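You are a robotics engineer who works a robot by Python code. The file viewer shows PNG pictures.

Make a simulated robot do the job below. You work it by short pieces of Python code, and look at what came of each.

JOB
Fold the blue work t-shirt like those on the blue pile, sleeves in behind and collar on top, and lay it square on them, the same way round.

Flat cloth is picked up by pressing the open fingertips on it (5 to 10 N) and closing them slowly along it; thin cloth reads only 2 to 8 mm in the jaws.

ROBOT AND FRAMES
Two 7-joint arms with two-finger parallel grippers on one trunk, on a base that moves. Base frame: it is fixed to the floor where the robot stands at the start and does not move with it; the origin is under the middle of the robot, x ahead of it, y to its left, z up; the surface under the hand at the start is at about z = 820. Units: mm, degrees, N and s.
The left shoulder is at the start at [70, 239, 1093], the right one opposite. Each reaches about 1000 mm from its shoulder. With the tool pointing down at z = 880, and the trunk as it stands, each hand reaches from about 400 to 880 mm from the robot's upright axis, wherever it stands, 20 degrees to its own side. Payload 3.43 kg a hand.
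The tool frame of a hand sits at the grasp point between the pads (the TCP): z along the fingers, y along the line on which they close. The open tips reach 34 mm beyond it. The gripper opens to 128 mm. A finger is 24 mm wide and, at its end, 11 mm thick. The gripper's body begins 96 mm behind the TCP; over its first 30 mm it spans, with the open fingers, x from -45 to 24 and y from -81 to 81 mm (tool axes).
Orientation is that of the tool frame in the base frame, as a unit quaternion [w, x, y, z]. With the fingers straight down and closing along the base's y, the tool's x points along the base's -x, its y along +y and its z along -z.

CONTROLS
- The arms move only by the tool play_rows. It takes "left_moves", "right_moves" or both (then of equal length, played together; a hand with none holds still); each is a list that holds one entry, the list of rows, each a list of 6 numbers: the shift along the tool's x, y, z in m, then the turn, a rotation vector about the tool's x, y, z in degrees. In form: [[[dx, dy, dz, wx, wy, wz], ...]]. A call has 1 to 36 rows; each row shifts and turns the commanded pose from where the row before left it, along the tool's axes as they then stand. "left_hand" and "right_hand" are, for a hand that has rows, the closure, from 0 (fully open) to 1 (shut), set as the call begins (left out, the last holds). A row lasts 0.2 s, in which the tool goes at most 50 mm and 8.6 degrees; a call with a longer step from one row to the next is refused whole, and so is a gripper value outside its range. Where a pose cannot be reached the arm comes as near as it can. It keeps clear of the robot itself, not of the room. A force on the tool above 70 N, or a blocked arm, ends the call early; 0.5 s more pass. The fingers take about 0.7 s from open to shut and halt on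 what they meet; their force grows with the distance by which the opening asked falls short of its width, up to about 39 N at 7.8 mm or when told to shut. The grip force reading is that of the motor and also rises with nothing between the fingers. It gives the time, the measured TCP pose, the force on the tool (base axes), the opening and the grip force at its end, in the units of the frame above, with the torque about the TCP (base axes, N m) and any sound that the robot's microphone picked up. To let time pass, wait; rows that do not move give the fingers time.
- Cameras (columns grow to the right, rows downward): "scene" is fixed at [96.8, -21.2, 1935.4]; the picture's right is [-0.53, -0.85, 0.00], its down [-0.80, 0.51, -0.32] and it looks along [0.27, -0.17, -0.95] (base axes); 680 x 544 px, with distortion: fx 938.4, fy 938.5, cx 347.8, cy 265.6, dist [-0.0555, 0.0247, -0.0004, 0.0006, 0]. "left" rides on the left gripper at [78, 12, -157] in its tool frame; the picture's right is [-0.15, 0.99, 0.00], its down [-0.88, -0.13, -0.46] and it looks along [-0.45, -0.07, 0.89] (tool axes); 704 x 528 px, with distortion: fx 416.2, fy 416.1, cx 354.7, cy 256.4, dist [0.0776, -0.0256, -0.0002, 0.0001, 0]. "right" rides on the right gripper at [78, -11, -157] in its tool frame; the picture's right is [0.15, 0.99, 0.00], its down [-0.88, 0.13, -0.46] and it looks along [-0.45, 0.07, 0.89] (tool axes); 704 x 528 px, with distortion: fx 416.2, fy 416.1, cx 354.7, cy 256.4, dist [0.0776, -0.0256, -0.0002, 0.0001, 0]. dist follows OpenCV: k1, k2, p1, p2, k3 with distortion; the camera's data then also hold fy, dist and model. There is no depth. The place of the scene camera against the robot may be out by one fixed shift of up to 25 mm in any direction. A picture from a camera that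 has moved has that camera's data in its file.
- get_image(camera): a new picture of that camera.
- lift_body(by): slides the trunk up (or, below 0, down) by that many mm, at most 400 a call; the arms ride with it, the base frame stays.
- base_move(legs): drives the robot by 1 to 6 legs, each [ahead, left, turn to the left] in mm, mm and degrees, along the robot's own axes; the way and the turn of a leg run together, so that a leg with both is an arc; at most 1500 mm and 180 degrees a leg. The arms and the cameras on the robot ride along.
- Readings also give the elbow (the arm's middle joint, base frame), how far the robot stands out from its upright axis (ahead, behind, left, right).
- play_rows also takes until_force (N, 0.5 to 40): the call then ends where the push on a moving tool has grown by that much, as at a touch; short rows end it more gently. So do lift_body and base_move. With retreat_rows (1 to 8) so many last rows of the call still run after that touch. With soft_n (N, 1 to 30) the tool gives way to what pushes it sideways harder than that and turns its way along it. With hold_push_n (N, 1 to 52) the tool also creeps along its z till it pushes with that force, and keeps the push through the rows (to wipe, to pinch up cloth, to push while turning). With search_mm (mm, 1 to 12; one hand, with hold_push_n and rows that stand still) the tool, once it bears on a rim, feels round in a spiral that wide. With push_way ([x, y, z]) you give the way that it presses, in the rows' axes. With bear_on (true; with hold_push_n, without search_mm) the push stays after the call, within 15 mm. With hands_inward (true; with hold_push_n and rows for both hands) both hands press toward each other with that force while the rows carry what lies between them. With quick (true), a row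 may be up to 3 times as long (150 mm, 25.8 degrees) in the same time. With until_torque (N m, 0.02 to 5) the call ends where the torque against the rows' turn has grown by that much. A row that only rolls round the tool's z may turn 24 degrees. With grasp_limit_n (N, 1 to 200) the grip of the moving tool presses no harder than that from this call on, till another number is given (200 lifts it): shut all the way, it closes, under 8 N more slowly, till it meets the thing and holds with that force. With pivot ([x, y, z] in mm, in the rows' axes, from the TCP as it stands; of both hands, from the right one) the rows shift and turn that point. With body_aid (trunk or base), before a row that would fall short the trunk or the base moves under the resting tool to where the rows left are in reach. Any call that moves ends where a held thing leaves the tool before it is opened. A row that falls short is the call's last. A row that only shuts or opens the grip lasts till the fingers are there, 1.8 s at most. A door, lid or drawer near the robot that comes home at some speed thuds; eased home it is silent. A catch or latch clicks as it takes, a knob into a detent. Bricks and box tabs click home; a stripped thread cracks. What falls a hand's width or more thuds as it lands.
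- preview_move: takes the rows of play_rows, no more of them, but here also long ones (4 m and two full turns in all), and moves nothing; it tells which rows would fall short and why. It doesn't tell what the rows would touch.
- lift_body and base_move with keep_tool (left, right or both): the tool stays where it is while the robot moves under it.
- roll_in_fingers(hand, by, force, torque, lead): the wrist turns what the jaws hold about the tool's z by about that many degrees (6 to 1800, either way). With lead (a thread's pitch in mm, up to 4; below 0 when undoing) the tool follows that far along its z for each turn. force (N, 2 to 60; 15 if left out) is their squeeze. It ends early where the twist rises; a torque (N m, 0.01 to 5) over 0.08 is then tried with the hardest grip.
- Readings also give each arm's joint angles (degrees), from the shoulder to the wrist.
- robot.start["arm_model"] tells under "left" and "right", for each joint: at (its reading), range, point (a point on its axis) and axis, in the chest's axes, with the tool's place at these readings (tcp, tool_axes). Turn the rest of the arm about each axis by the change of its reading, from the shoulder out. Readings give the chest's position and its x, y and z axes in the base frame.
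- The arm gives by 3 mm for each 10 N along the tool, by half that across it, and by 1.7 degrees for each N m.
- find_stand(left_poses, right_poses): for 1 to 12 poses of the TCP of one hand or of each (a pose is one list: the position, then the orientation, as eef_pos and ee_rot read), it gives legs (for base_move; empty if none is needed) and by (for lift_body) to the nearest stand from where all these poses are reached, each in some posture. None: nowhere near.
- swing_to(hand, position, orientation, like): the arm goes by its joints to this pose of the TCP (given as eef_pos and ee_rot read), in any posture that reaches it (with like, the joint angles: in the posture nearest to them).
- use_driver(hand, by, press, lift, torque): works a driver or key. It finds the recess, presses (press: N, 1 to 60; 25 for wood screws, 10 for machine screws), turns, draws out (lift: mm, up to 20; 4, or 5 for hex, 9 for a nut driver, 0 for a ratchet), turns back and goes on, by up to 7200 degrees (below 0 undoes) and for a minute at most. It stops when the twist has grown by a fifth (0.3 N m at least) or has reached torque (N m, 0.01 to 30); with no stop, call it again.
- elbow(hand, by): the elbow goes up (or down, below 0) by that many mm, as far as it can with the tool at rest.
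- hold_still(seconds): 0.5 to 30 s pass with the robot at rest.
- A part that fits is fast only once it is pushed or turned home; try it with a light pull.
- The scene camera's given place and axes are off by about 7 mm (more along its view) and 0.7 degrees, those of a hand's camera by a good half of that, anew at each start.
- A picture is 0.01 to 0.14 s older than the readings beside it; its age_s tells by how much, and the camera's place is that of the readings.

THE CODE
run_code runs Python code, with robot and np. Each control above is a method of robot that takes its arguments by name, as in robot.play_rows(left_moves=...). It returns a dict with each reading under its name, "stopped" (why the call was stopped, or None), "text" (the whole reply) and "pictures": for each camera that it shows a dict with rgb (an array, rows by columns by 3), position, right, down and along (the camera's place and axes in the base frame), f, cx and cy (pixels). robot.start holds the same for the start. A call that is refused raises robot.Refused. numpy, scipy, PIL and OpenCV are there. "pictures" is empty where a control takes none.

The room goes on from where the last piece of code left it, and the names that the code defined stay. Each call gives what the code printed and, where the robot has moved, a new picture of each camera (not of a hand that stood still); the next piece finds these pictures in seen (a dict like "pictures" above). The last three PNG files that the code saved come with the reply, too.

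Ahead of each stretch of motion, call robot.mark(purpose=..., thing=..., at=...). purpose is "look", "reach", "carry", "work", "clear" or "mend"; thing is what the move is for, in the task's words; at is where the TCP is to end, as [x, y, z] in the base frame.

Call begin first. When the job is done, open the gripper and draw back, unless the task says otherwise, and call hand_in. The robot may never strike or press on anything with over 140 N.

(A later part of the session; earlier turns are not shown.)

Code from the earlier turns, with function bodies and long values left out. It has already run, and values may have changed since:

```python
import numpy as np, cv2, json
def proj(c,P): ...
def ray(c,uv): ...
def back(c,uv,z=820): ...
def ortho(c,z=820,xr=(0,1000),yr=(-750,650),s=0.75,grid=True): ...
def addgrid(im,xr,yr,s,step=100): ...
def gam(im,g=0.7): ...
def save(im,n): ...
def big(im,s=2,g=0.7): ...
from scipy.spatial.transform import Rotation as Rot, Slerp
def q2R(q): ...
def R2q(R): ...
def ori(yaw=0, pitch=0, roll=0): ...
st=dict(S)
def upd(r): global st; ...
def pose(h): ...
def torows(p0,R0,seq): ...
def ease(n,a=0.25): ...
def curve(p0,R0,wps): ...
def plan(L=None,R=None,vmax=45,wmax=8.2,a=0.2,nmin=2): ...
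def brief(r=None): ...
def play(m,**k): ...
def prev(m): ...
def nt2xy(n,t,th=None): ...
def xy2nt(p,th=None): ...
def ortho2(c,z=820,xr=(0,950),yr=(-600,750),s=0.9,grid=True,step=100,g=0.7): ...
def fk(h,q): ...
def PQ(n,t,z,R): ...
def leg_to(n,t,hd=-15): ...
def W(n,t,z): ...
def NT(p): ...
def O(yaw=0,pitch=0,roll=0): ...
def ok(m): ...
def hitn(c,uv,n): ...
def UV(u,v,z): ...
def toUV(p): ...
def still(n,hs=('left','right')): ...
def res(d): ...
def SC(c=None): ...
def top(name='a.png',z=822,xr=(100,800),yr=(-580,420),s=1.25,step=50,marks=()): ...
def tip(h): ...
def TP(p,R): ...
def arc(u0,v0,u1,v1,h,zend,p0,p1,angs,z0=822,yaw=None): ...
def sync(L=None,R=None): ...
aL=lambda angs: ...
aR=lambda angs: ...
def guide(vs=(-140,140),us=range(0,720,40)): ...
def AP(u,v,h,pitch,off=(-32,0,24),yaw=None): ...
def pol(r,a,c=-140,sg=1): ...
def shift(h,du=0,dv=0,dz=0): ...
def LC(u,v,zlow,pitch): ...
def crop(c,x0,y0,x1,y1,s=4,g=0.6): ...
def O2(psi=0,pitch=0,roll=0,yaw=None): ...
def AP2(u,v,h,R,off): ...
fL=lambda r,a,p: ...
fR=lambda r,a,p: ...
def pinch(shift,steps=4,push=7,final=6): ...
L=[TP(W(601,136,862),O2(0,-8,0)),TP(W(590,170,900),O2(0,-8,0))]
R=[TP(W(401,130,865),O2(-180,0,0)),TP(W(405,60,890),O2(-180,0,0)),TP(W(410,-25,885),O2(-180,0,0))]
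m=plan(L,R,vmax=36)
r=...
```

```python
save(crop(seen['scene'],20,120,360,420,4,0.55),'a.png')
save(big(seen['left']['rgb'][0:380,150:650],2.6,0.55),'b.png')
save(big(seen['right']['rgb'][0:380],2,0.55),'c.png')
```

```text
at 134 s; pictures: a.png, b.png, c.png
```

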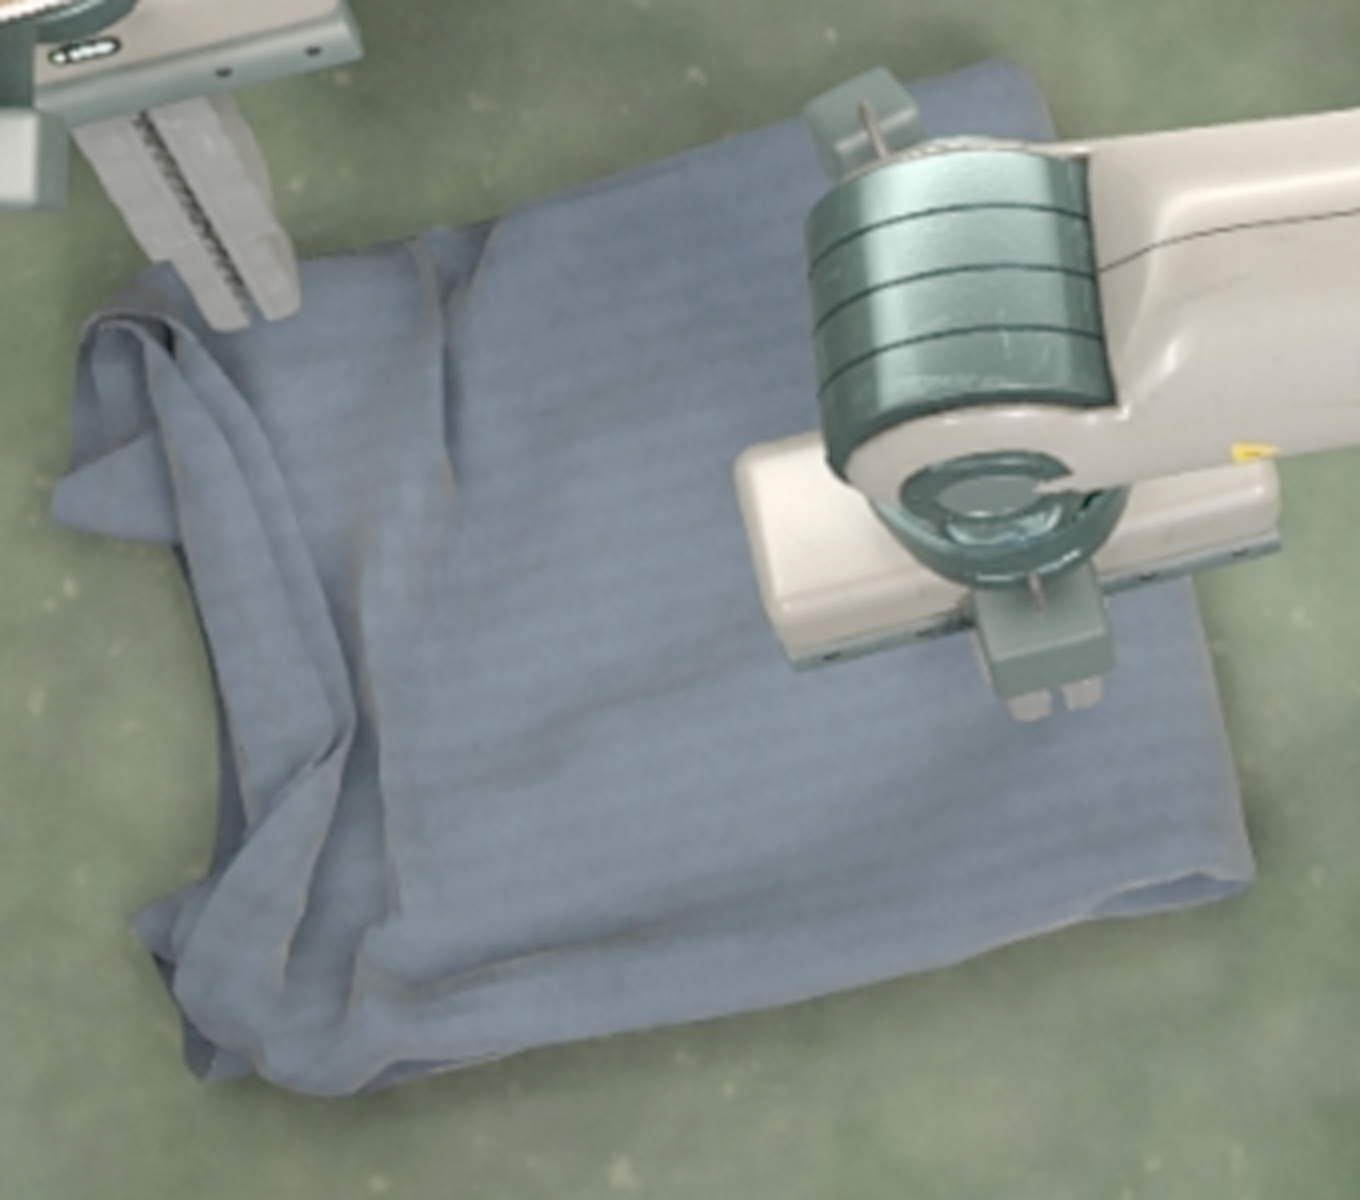

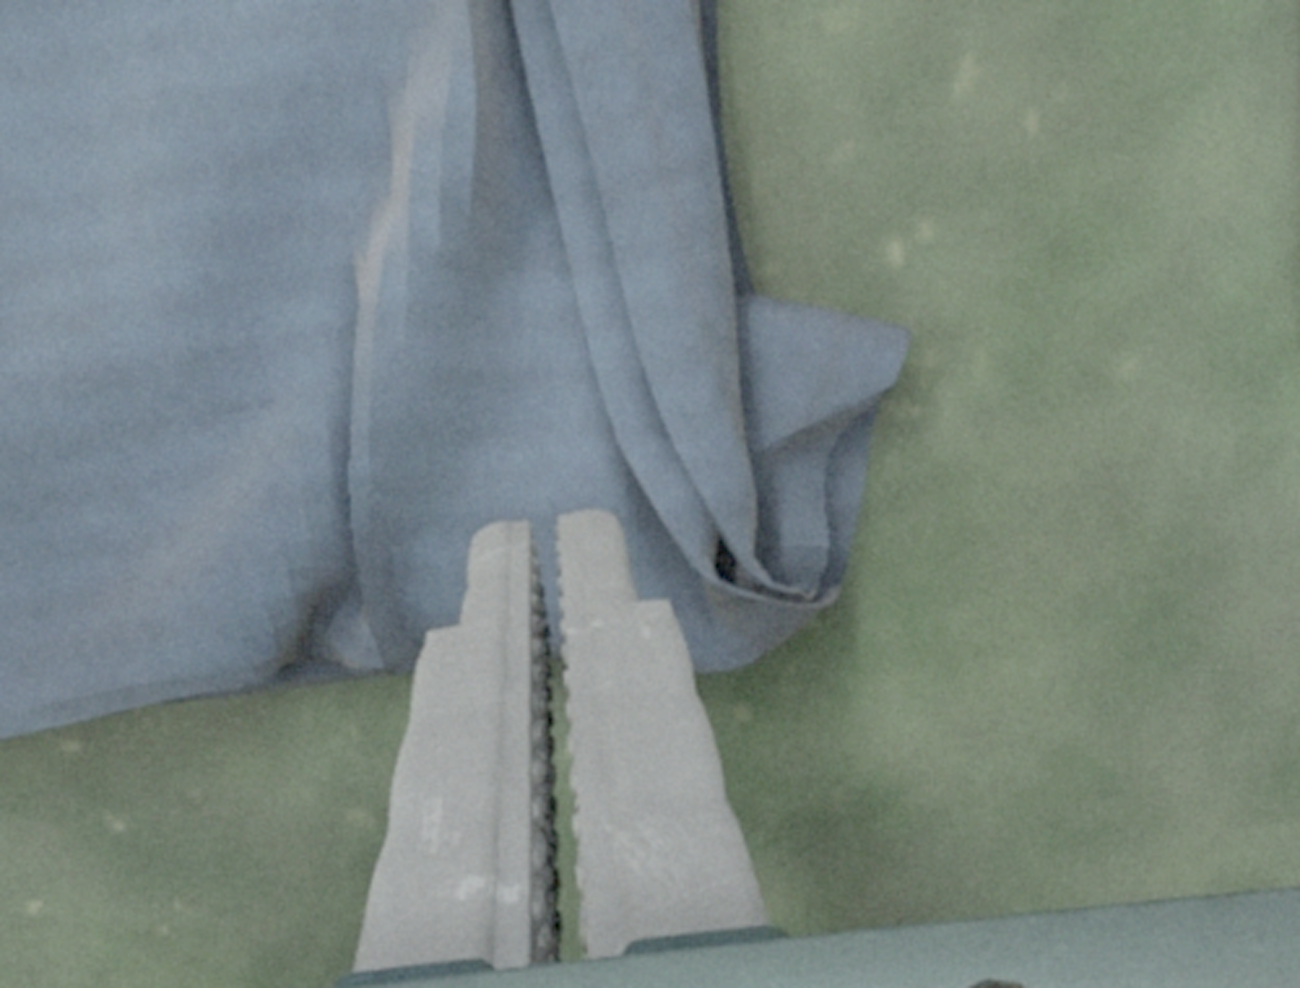

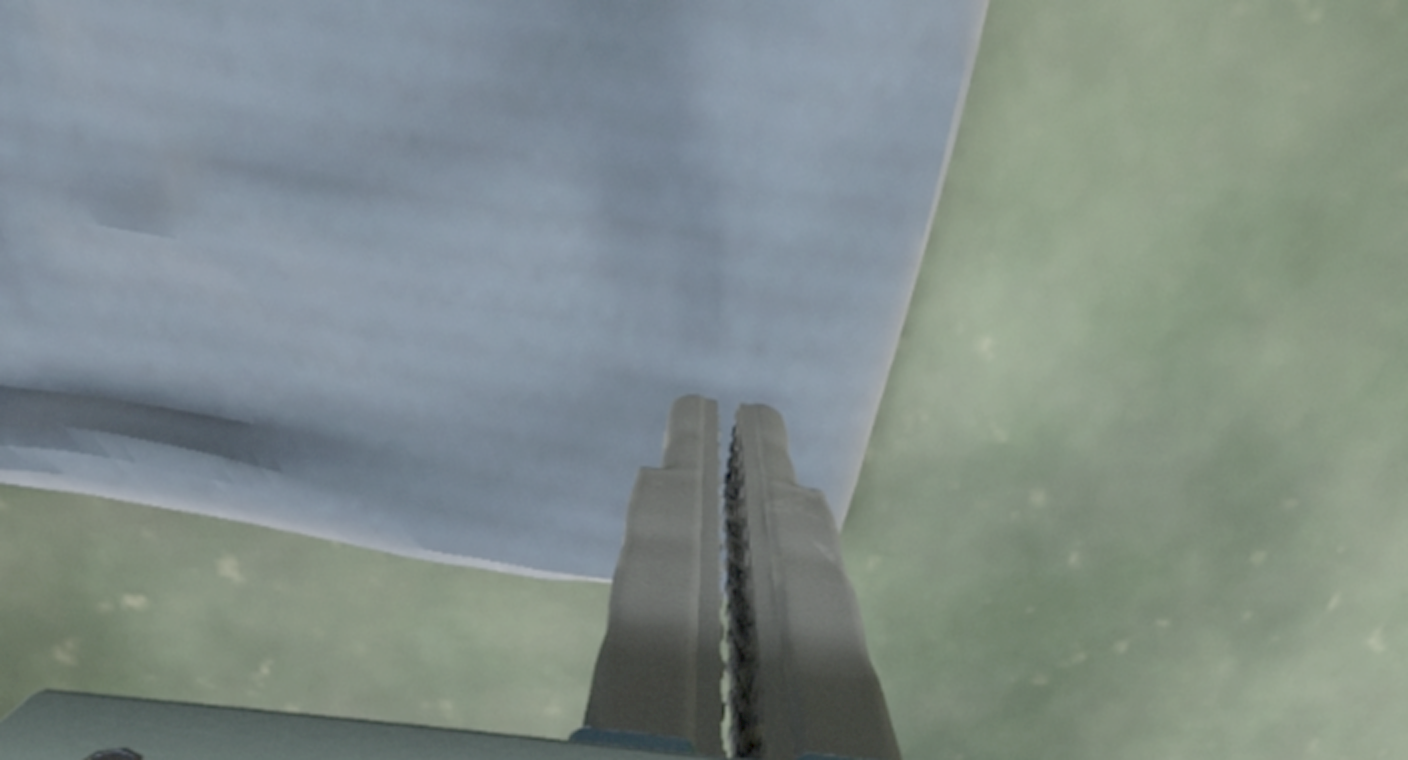

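```python
L=[TP(W(500,160,895),O2(0,-4,0)),TP(W(432,152,872),O2(0,0,-4)),TP(W(430,152,833),O2(0,0,-4))]
R=[TP(W(470,-32,880),O2(-180,0,3)),TP(W(492,-34,862),O2(-180,0,5)),TP(W(492,-34,838),O2(-180,0,5))]
m=plan(L,R,vmax=30)
if ok(m):
    robot.mark(purpose='mend',thing='pin the blue work t-shirt and get behind its turned-back hem',at=list(map(float,L[-1][0])))
    r=play(m);brief(r)
    r=play(still(6,['right']),hold_push_n=6,bear_on=True);brief(r)
```

```text
10 rows; every row is in reach
stopped: None
left [454.8  37.5 867.2] [-0.007  0.145  0.989 -0.033] F [0.4, -0.4, 0.3] open 3.8 grip 0.0 elb [432.0, 390.0, 1078.0] J [87.4, 29.1, -84.4, 106.4, -90.0, 91.2, -105.0]
right [ 465.9 -162.4  872.3] [-0.042  0.988 -0.146  0.006] F [0.2, -0.2, 1.6] open 3.5 grip 0.3 elb [219.0, -422.0, 1129.0] J [95.9, 29.1, -96.0, 95.3, -83.6, 81.8, 67.8]
t 136.8 base [-119.7, 101.2, -14.4] chest [-113.6, 98.2, 1092.1]
stopped: None
left [454.8  37.7 867.5] [-0.007  0.145  0.989 -0.033] F [0.5, -0.3, 0.3] open 3.8 grip 0.1 elb [432.0, 390.0, 1078.0] J [87.4, 29.2, -84.3, 106.4, -90.0, 91.2, -105.0]
right [ 466.2 -162.3  867. ] [-0.042  0.988 -0.146  0.006] F [0.4, -0.6, 0.9] open 3.5 grip 0.3 elb [220.0, -422.0, 1126.0] J [95.4, 29.0, -96.1, 95.3, -84.0, 81.5, 67.8]
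t 138.4 base [-119.7, 101.2, -14.4] chest [-113.6, 98.1, 1092.1]
at 138 s; pictures: scene, right, left
```

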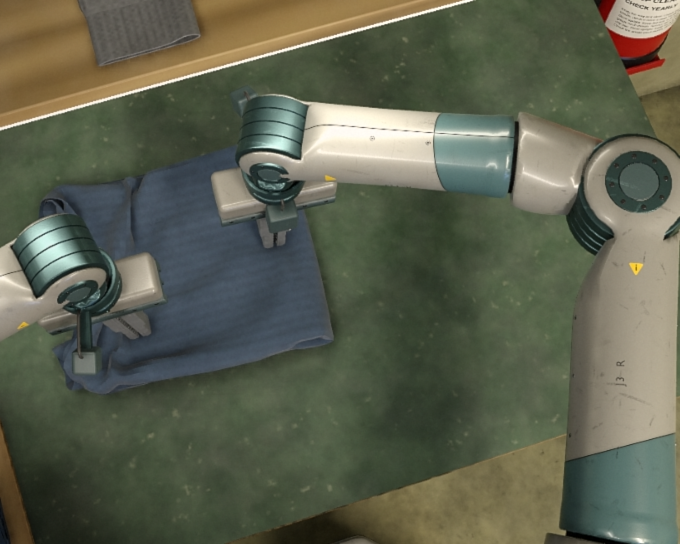

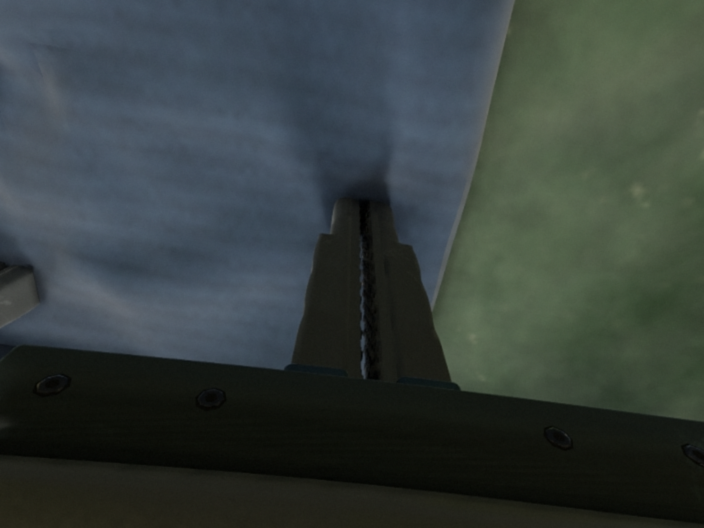

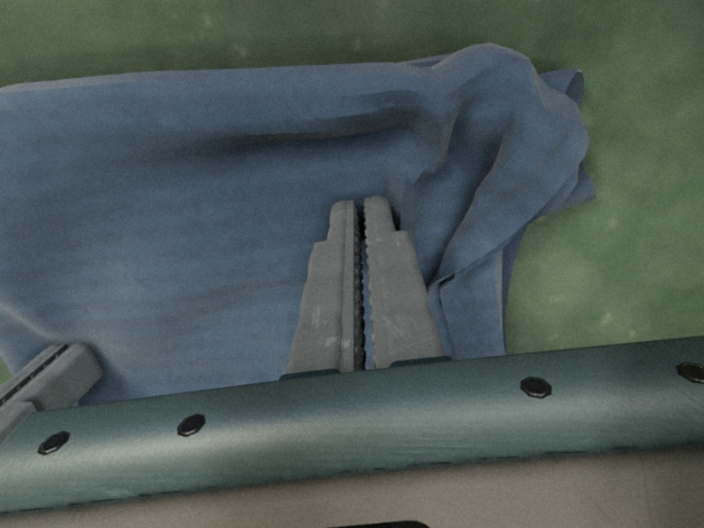

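```python
r=play(still(8,['right']),hold_push_n=6,bear_on=True);print(st['right_ft_force'],NT(tip('right')))
if st['right_ft_force'][2]>3.5:
    L=[TP(W(430,185,832),O2(0,0,0)),TP(W(428,250,830),O2(0,0,0))]
    robot.mark(purpose='work',thing='smooth out the hem of the blue work t-shirt',at=list(map(float,L[-1][0])))
    r=play(plan(L,None,vmax=12));brief(r)
```

```text
[-0.5, -1.2, 4.6] [492.16904488 -32.8835223  828.42337369]
stopped: None
left [478.1 130.4 864.4] [0.    0.149 0.989 0.001] F [0.0, -0.9, -0.3] open 3.8 grip 0.1 elb [412.0, 463.0, 1081.0] J [87.6, 39.3, -85.1, 109.8, -90.8, 93.9, -112.0]
right [ 466.1 -161.8  862. ] [-0.041  0.988 -0.146  0.007] F [-0.5, -1.7, 6.2] open 3.5 grip 0.1 elb [220.0, -421.0, 1123.0] J [95.0, 29.0, -96.3, 95.3, -84.5, 81.2, 67.9]
t 143.2 base [-119.7, 101.2, -14.4] chest [-114.2, 98.5, 1092.1]
at 143 s; pictures: scene, right, left
```

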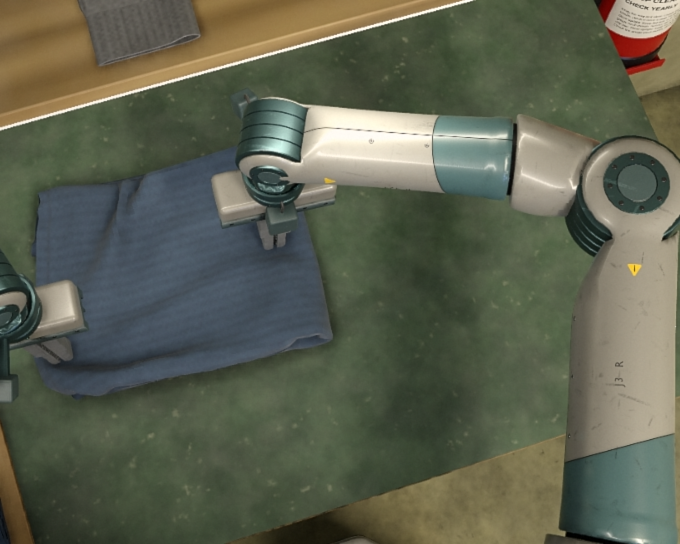

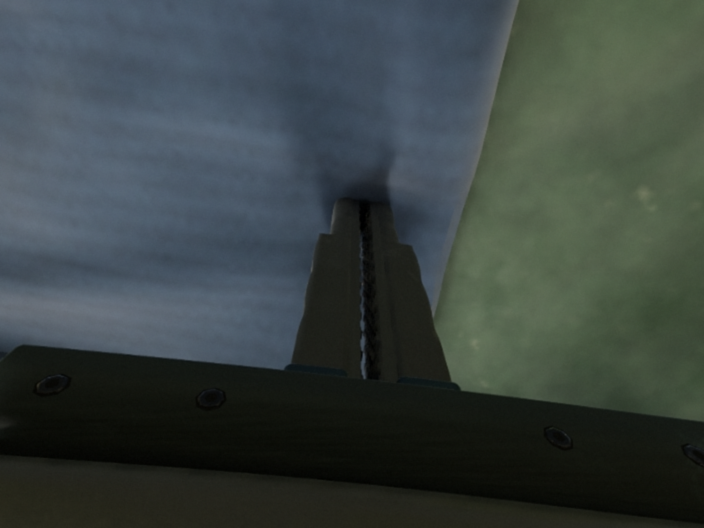

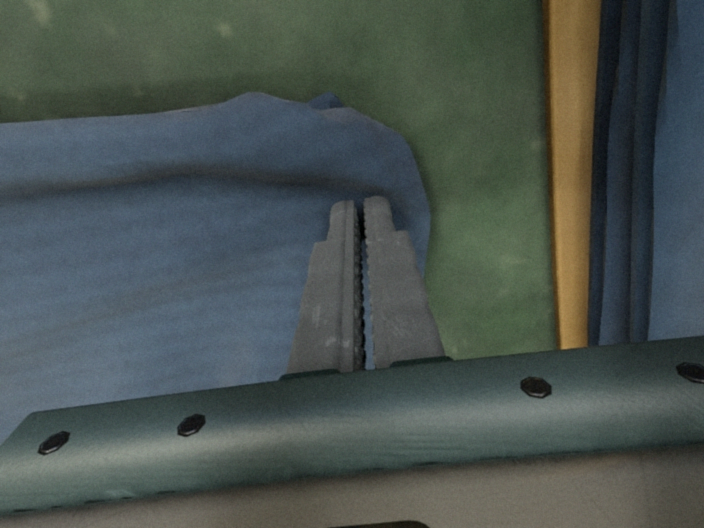

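```python
top('a.png',xr=(280,700),yr=(-150,350),s=2.3)
save(ortho2(seen['left'],830,(310,520),(100,420),3.2,step=50,g=0.55),'b.png')
```

```text
at 143 s; pictures: a.png, b.png
```

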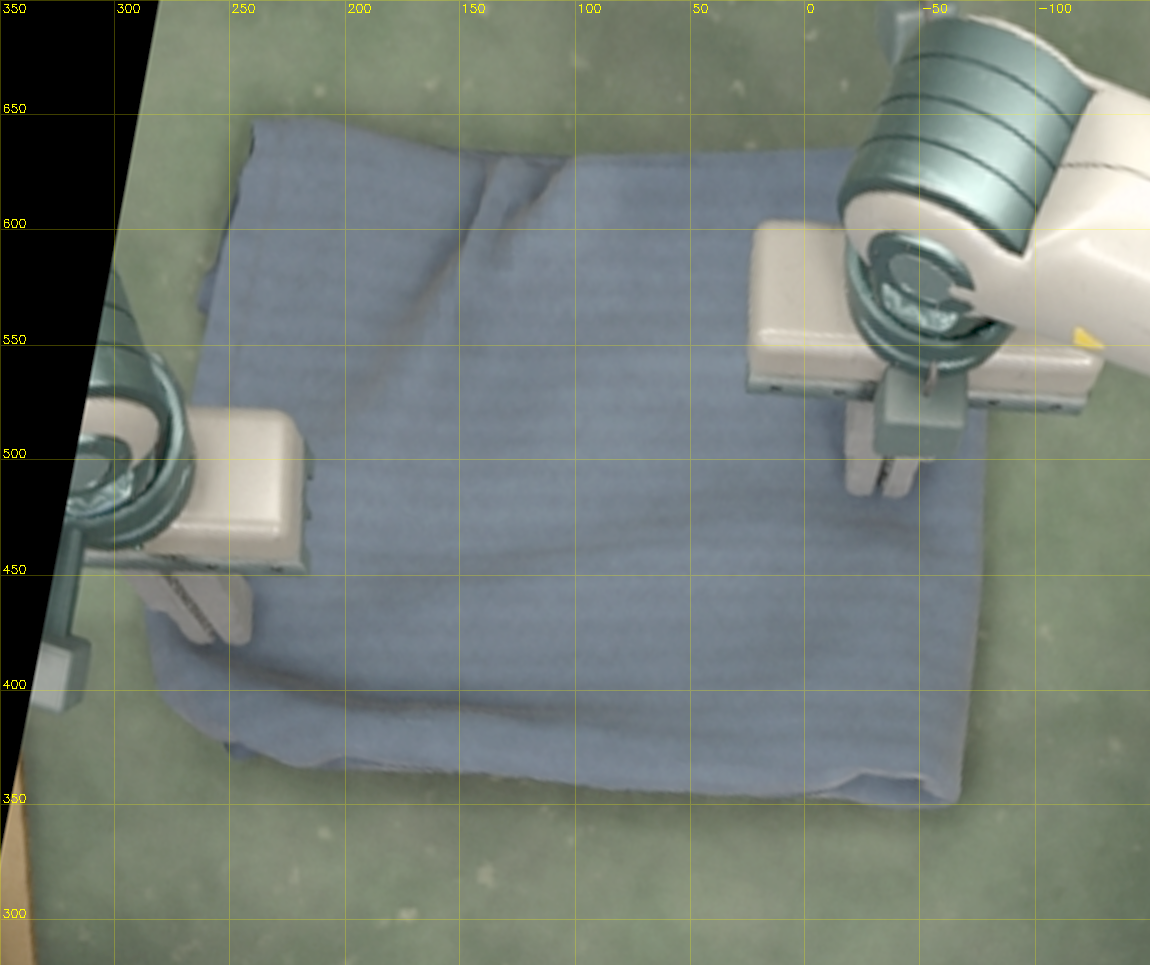

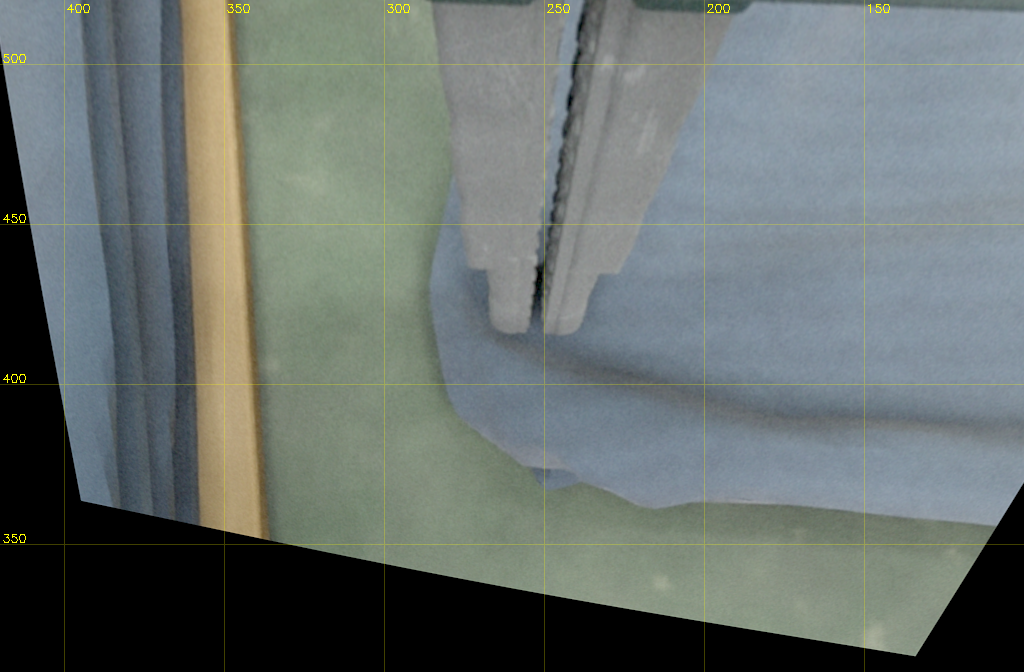

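```python
L=[TP(W(428,250,862),O2(0,0,0)),TP(W(520,170,890),O2(0,1,0)),TP(W(588,10,880),O2(0,3,0)),TP(W(590,-10,860),O2(0,3,0)),TP(W(590,-10,838),O2(0,3,0))]
R=[TP(W(492,-33,866),O2(-180,0,4)),TP(W(420,-15,880),O2(-180,7,1)),TP(W(390,-5,876),O2(-180,10,0)),TP(W(390,-5,860),O2(-180,10,0)),TP(W(390,-5,840),O2(-180,10,0))]
m=plan(L,R,vmax=36)
def campos(h,p,R): return p+R.apply([80,12 if h=='left' else -11,-165])
def seqof(h,m):
    p,R=pose(h);out=[]
    for row in m[h+'_moves'][0]:
        p=p+R.apply(np.array(row[:3])*1000);R=R*Rot.from_rotvec(row[3:],degrees=True);out.append((p,R))
    return out
print([ (int(np.linalg.norm(campos('left',*a)-campos('right',*b))),int(np.linalg.norm(a[0]-b[0]))) for a,b in zip(seqof('left',m),seqof('right',m))])
if ok(m):
    robot.mark(purpose='reach',thing='top layer of the blue work t-shirt at its fold',at=list(map(float,L[-1][0])))
    r=play(m);brief(r)
```

```text
[(378, 292), (378, 293), (372, 288), (348, 271), (310, 246), (265, 221), (224, 202), (184, 187), (145, 179), (109, 178), (82, 187), (72, 198), (66, 203), (65, 204), (66, 204), (67, 204)]
16 rows; every row is in reach
stopped: None
left [ 566.9 -161.8  871.5] [ 0.025  0.145  0.989 -0.004] F [-0.4, -0.5, 0.0] open 3.8 grip 0.1 elb [407.0, 150.0, 1098.0] J [90.6, -3.4, -87.5, 52.4, -93.6, 90.4, -126.3]
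right [ 369.3 -104.2  872.1] [ 0.01   0.986 -0.147  0.082] F [0.3, -0.1, 0.3] open 3.5 grip 0.1 elb [225.0, -411.0, 1151.0] J [99.4, 27.3, -98.7, 120.8, -94.9, 82.8, 96.2]
t 147.6 base [-119.7, 101.2, -14.4] chest [-113.7, 97.2, 1091.2]
at 148 s; pictures: scene, right, left
```

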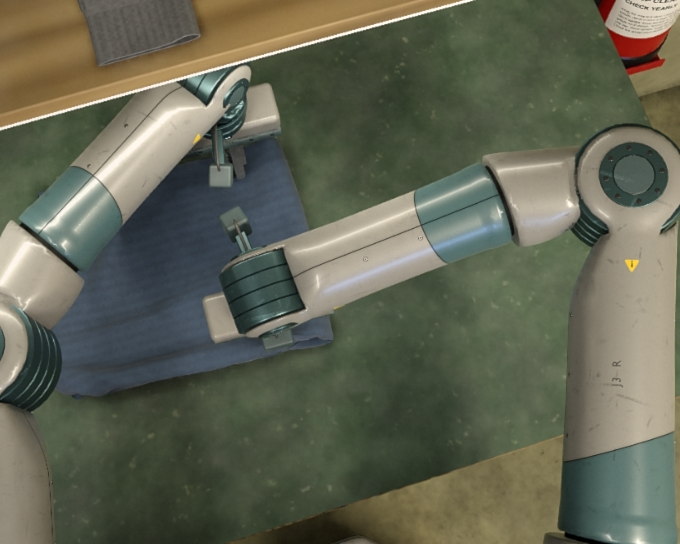

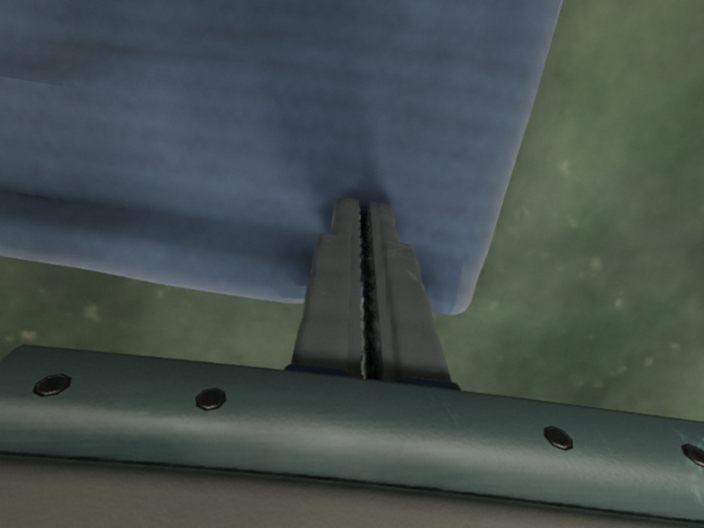

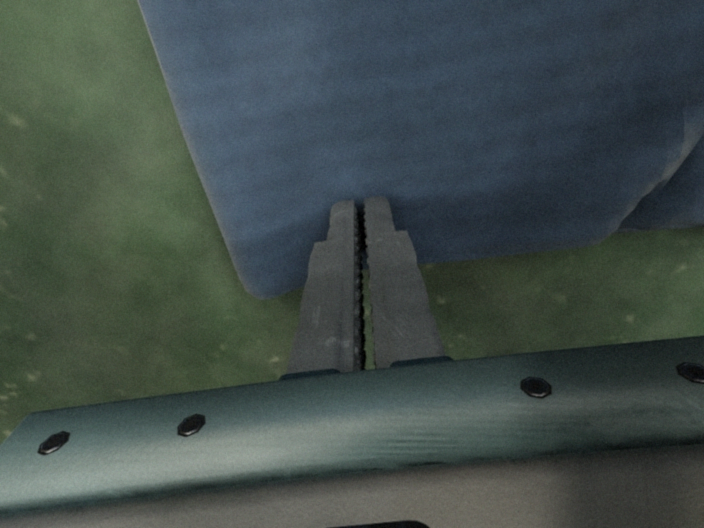

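```python
L=[TP(W(590,-14,835.5),O2(0,3,0)),TP(W(589,-42,835),O2(0,4,0))]
R=[TP(W(390,-9,837),O2(-180,10,0)),TP(W(389,-45,836),O2(-180,10,0))]
m=plan(L,R,vmax=8)
if ok(m):
    robot.mark(purpose='mend',thing='draw the hem of the blue work t-shirt back level with the shoulders',at=list(map(float,L[-1][0])))
    r=play(m);brief(r)
```

```text
7 rows; every row is in reach
stopped: None
left [ 555.9 -191.8  869. ] [ 0.035  0.149  0.988 -0.003] F [0.2, -0.1, 0.1] open 3.8 grip 0.1 elb [394.0, 122.0, 1098.0] J [90.6, -7.5, -88.0, 48.7, -94.4, 89.5, -126.3]
right [ 359.  -142.6  869.5] [ 0.01   0.985 -0.147  0.087] F [0.7, 0.6, 0.4] open 3.5 grip 0.0 elb [198.0, -443.0, 1151.0] J [99.8, 32.9, -99.9, 123.6, -96.0, 82.0, 93.5]
t 149.4 base [-119.7, 101.2, -14.4] chest [-113.9, 96.9, 1092.2]
at 150 s; pictures: scene, right, left
```

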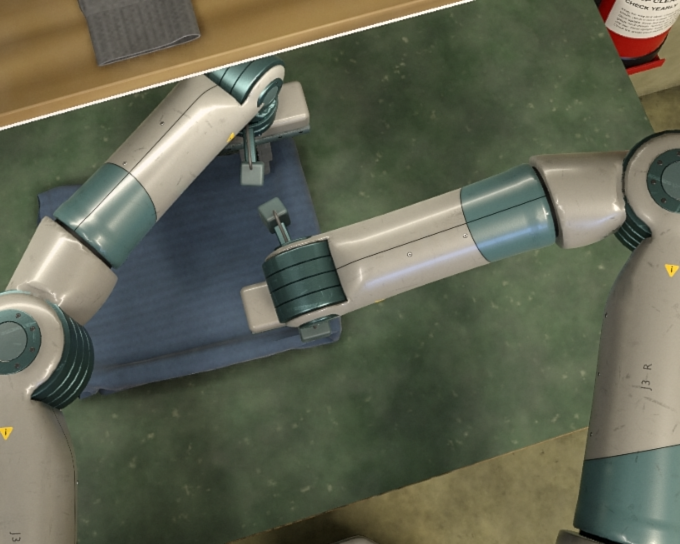

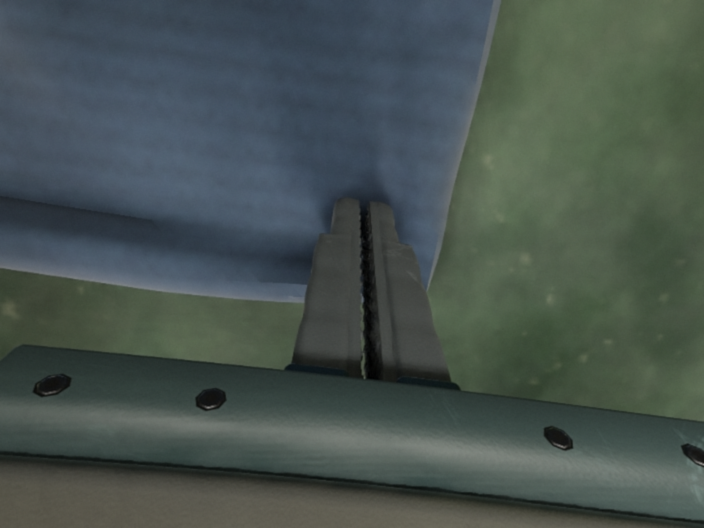

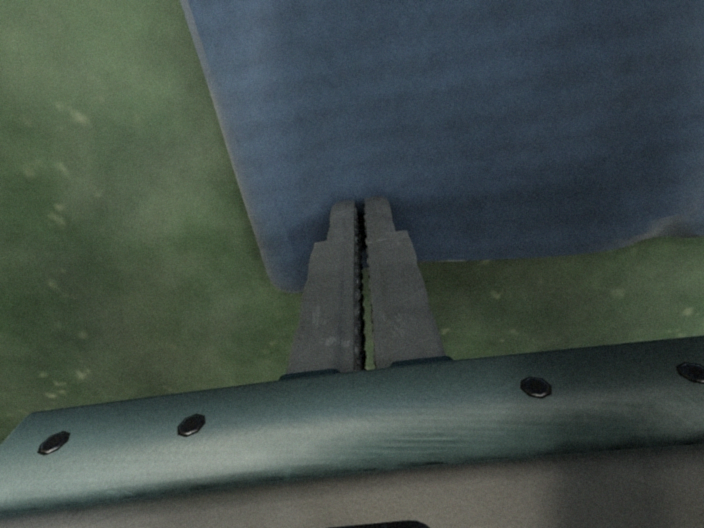

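```python
top('a.png',xr=(280,700),yr=(-150,350),s=2.3)
```

```text
at 150 s; pictures: a.png
```

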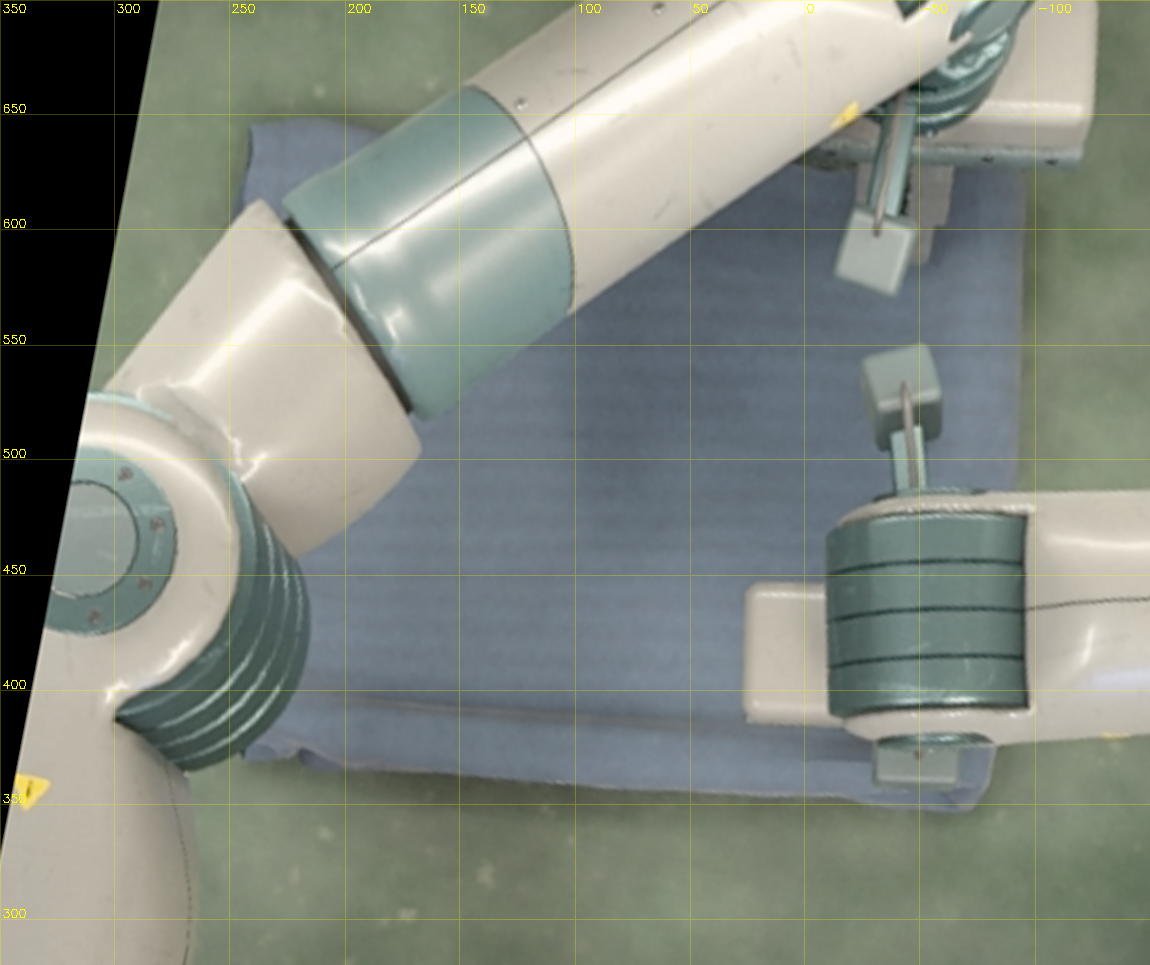

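```python
L=[TP(W(588,-72,835),O2(0,5,0))]
R=[TP(W(388,-73,835.5),O2(-180,10,0))]
m=plan(L,R,vmax=8)
if ok(m):
    r=play(m);brief(r)
```

```text
5 rows; every row is in reach
stopped: None
left [ 546.7 -220.8  868.7] [ 0.044  0.148  0.988 -0.006] F [0.1, 0.1, 0.2] open 3.8 grip 0.0 elb [379.0, 94.0, 1099.0] J [90.7, -11.8, -88.3, 44.0, -95.0, 88.5, -126.6]
right [ 349.9 -168.3  869. ] [ 0.016  0.985 -0.147  0.088] F [0.8, 0.8, 0.7] open 3.5 grip 0.1 elb [178.0, -462.0, 1149.0] J [99.9, 36.6, -100.2, 125.4, -96.6, 82.4, 91.6]
t 151.9 base [-119.7, 101.2, -14.4] chest [-113.9, 97.0, 1092.2]
at 152 s; pictures: scene, right, left
```

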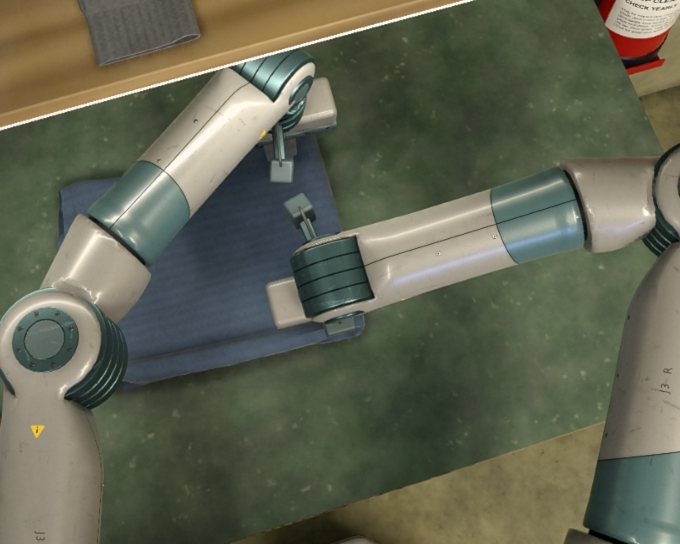

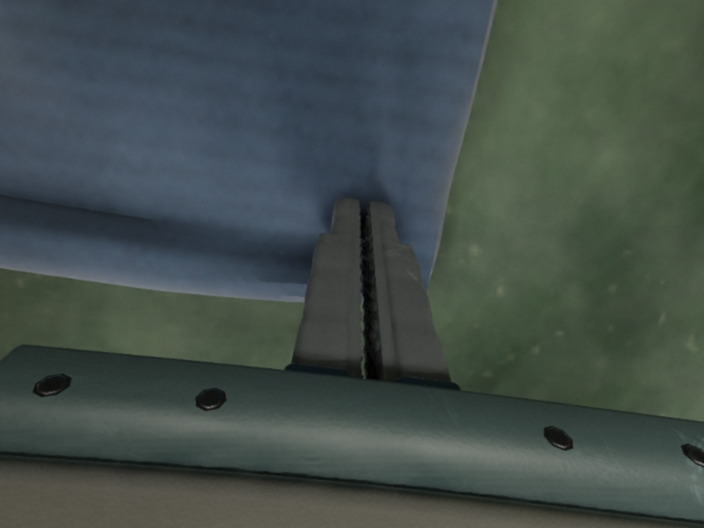

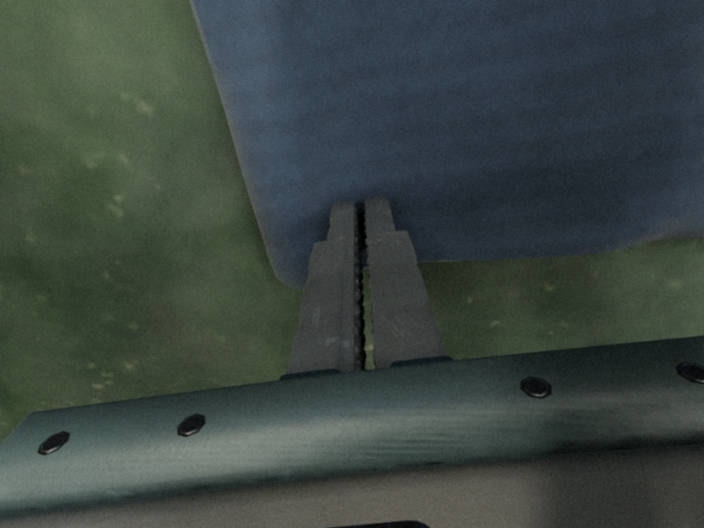

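```python
top('a.png',xr=(280,700),yr=(-150,350),s=2.3)
```

```text
at 152 s; pictures: a.png
```

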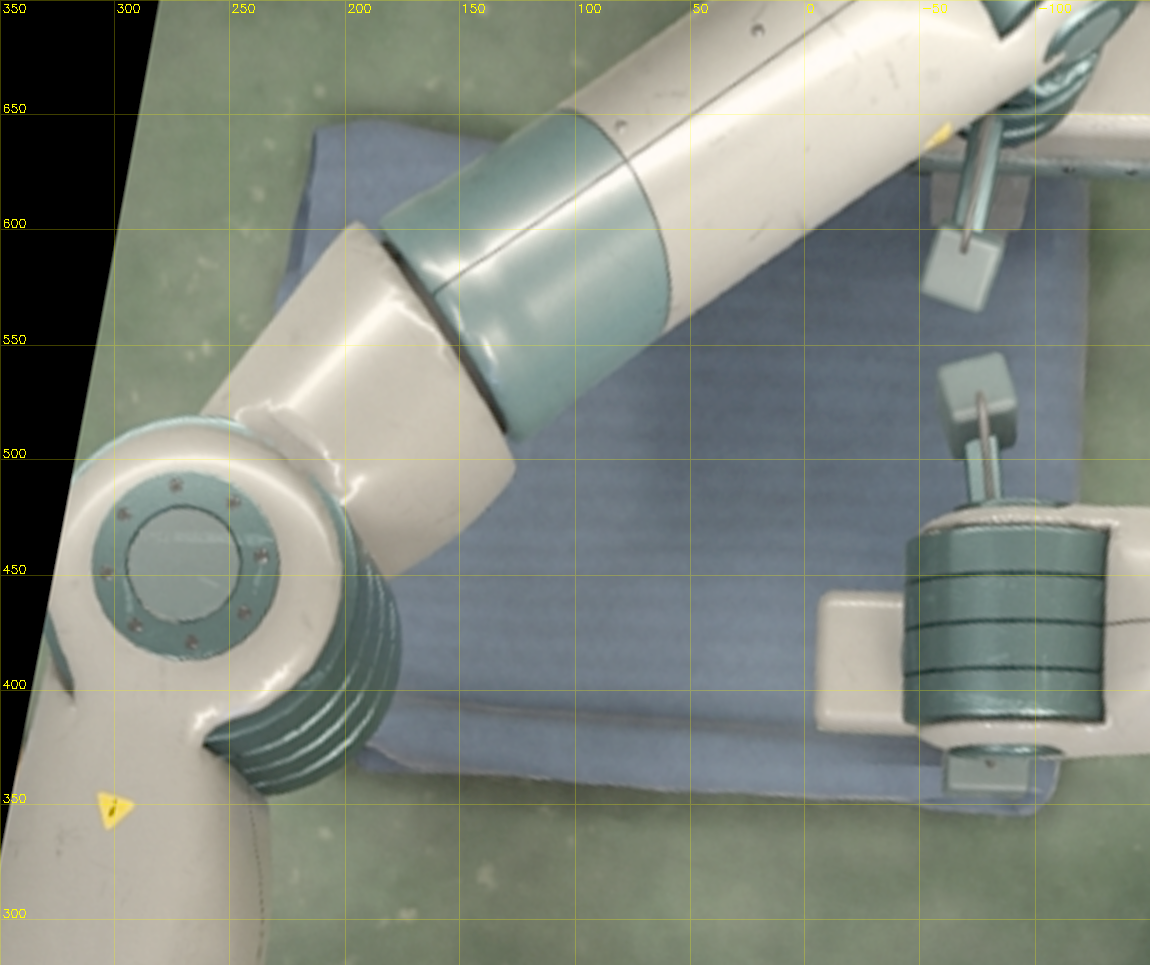

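```python
SA=3.0
L=[TP(W(588,-72,856),O2(0,5,0)),TP(W(580,-45,880),O2(0,3,6))]
R=[TP(W(388,-73,856),O2(-180,10,0)),TP(W(360,-35,880),O2(-180,3,8))]
m=plan(L,R,vmax=30)
if ok(m):
    robot.mark(purpose='reach',thing='fold of the blue work t-shirt',at=list(map(float,W(600,-108,860))))
    r=play(m)
    r=play(still(1),left_hand=0.595,right_hand=0.595) if False else r
    lg=leg_to(-112,0);print(lg)
    r=upd(robot.base_move(legs=[lg]));brief(r)
print(NT(tip('left')),NT(tip('right')))
```

```text
3 rows; every row is in reach
[29.463923895725546, -66.92654846946697, -0.5999999999999996]
stopped: None
left [ 555.3 -274.3  914.3] [0.033 0.161 0.985 0.047] F [0.1, 0.1, -0.5] open 3.8 grip 0.1 elb [388.0, 14.0, 1129.0] J [94.9, -12.3, -88.7, 42.7, -93.1, 96.3, -128.8]
right [ 345.6 -207.1  913.6] [-0.064  0.984 -0.16   0.036] F [0.2, -0.2, -0.2] open 3.5 grip 0.1 elb [179.0, -539.0, 1163.0] J [101.5, 37.2, -94.5, 124.0, -84.2, 79.0, 89.9]
t 159.4 base [-104.3, 30.3, -15.2] chest [-101.7, 25.4, 1092.6]
[ 609.28451511 -117.83227469  880.52438876] [ 389.41925155 -106.03015509  879.96693193]
at 159 s; pictures: scene, right, left
```

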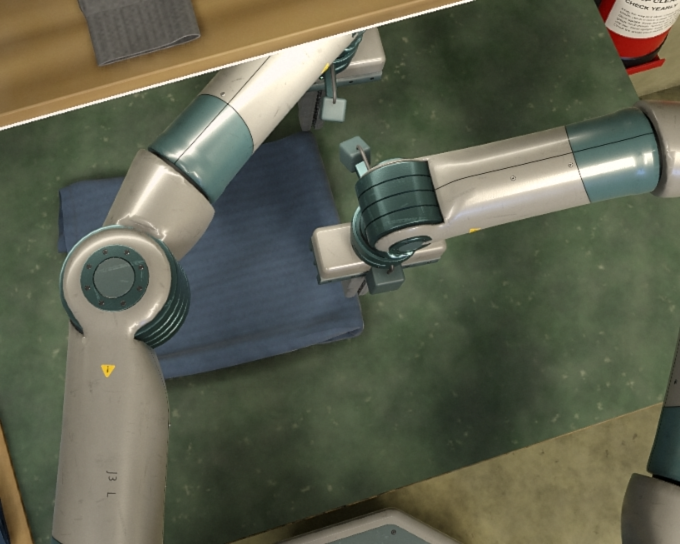

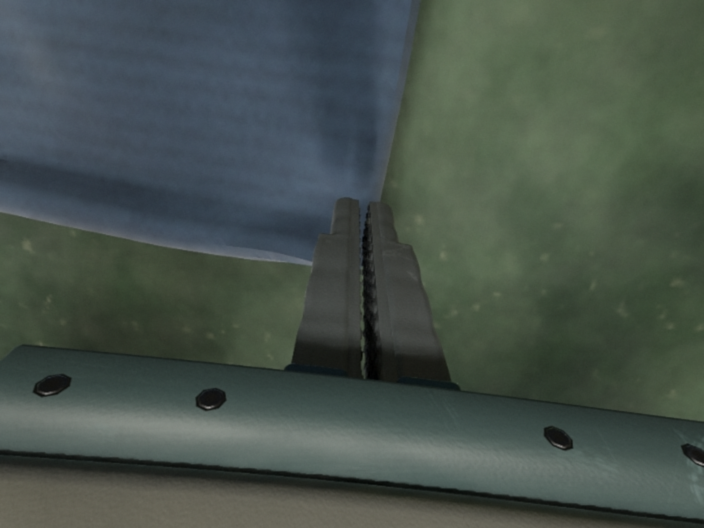

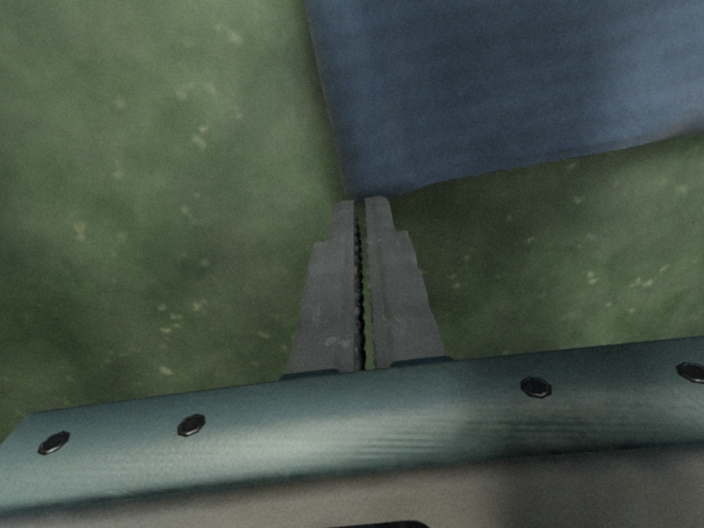

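```python
top('a.png',xr=(280,700),yr=(-200,330),s=2.2)
save(ortho2(seen['left'],833,(500,680),(-200,60),3.5,step=50,g=0.55),'b.png')
save(ortho2(seen['right'],833,(300,480),(-200,60),3.5,step=50,g=0.55),'c.png')
print(NT(seen['left']['position']),NT(seen['right']['position']))
```

```text
[ 521.33257454 -121.19895513 1066.8       ] [ 455.7553687  -124.89761366 1074.1       ]
at 159 s; pictures: a.png, b.png, c.png
```

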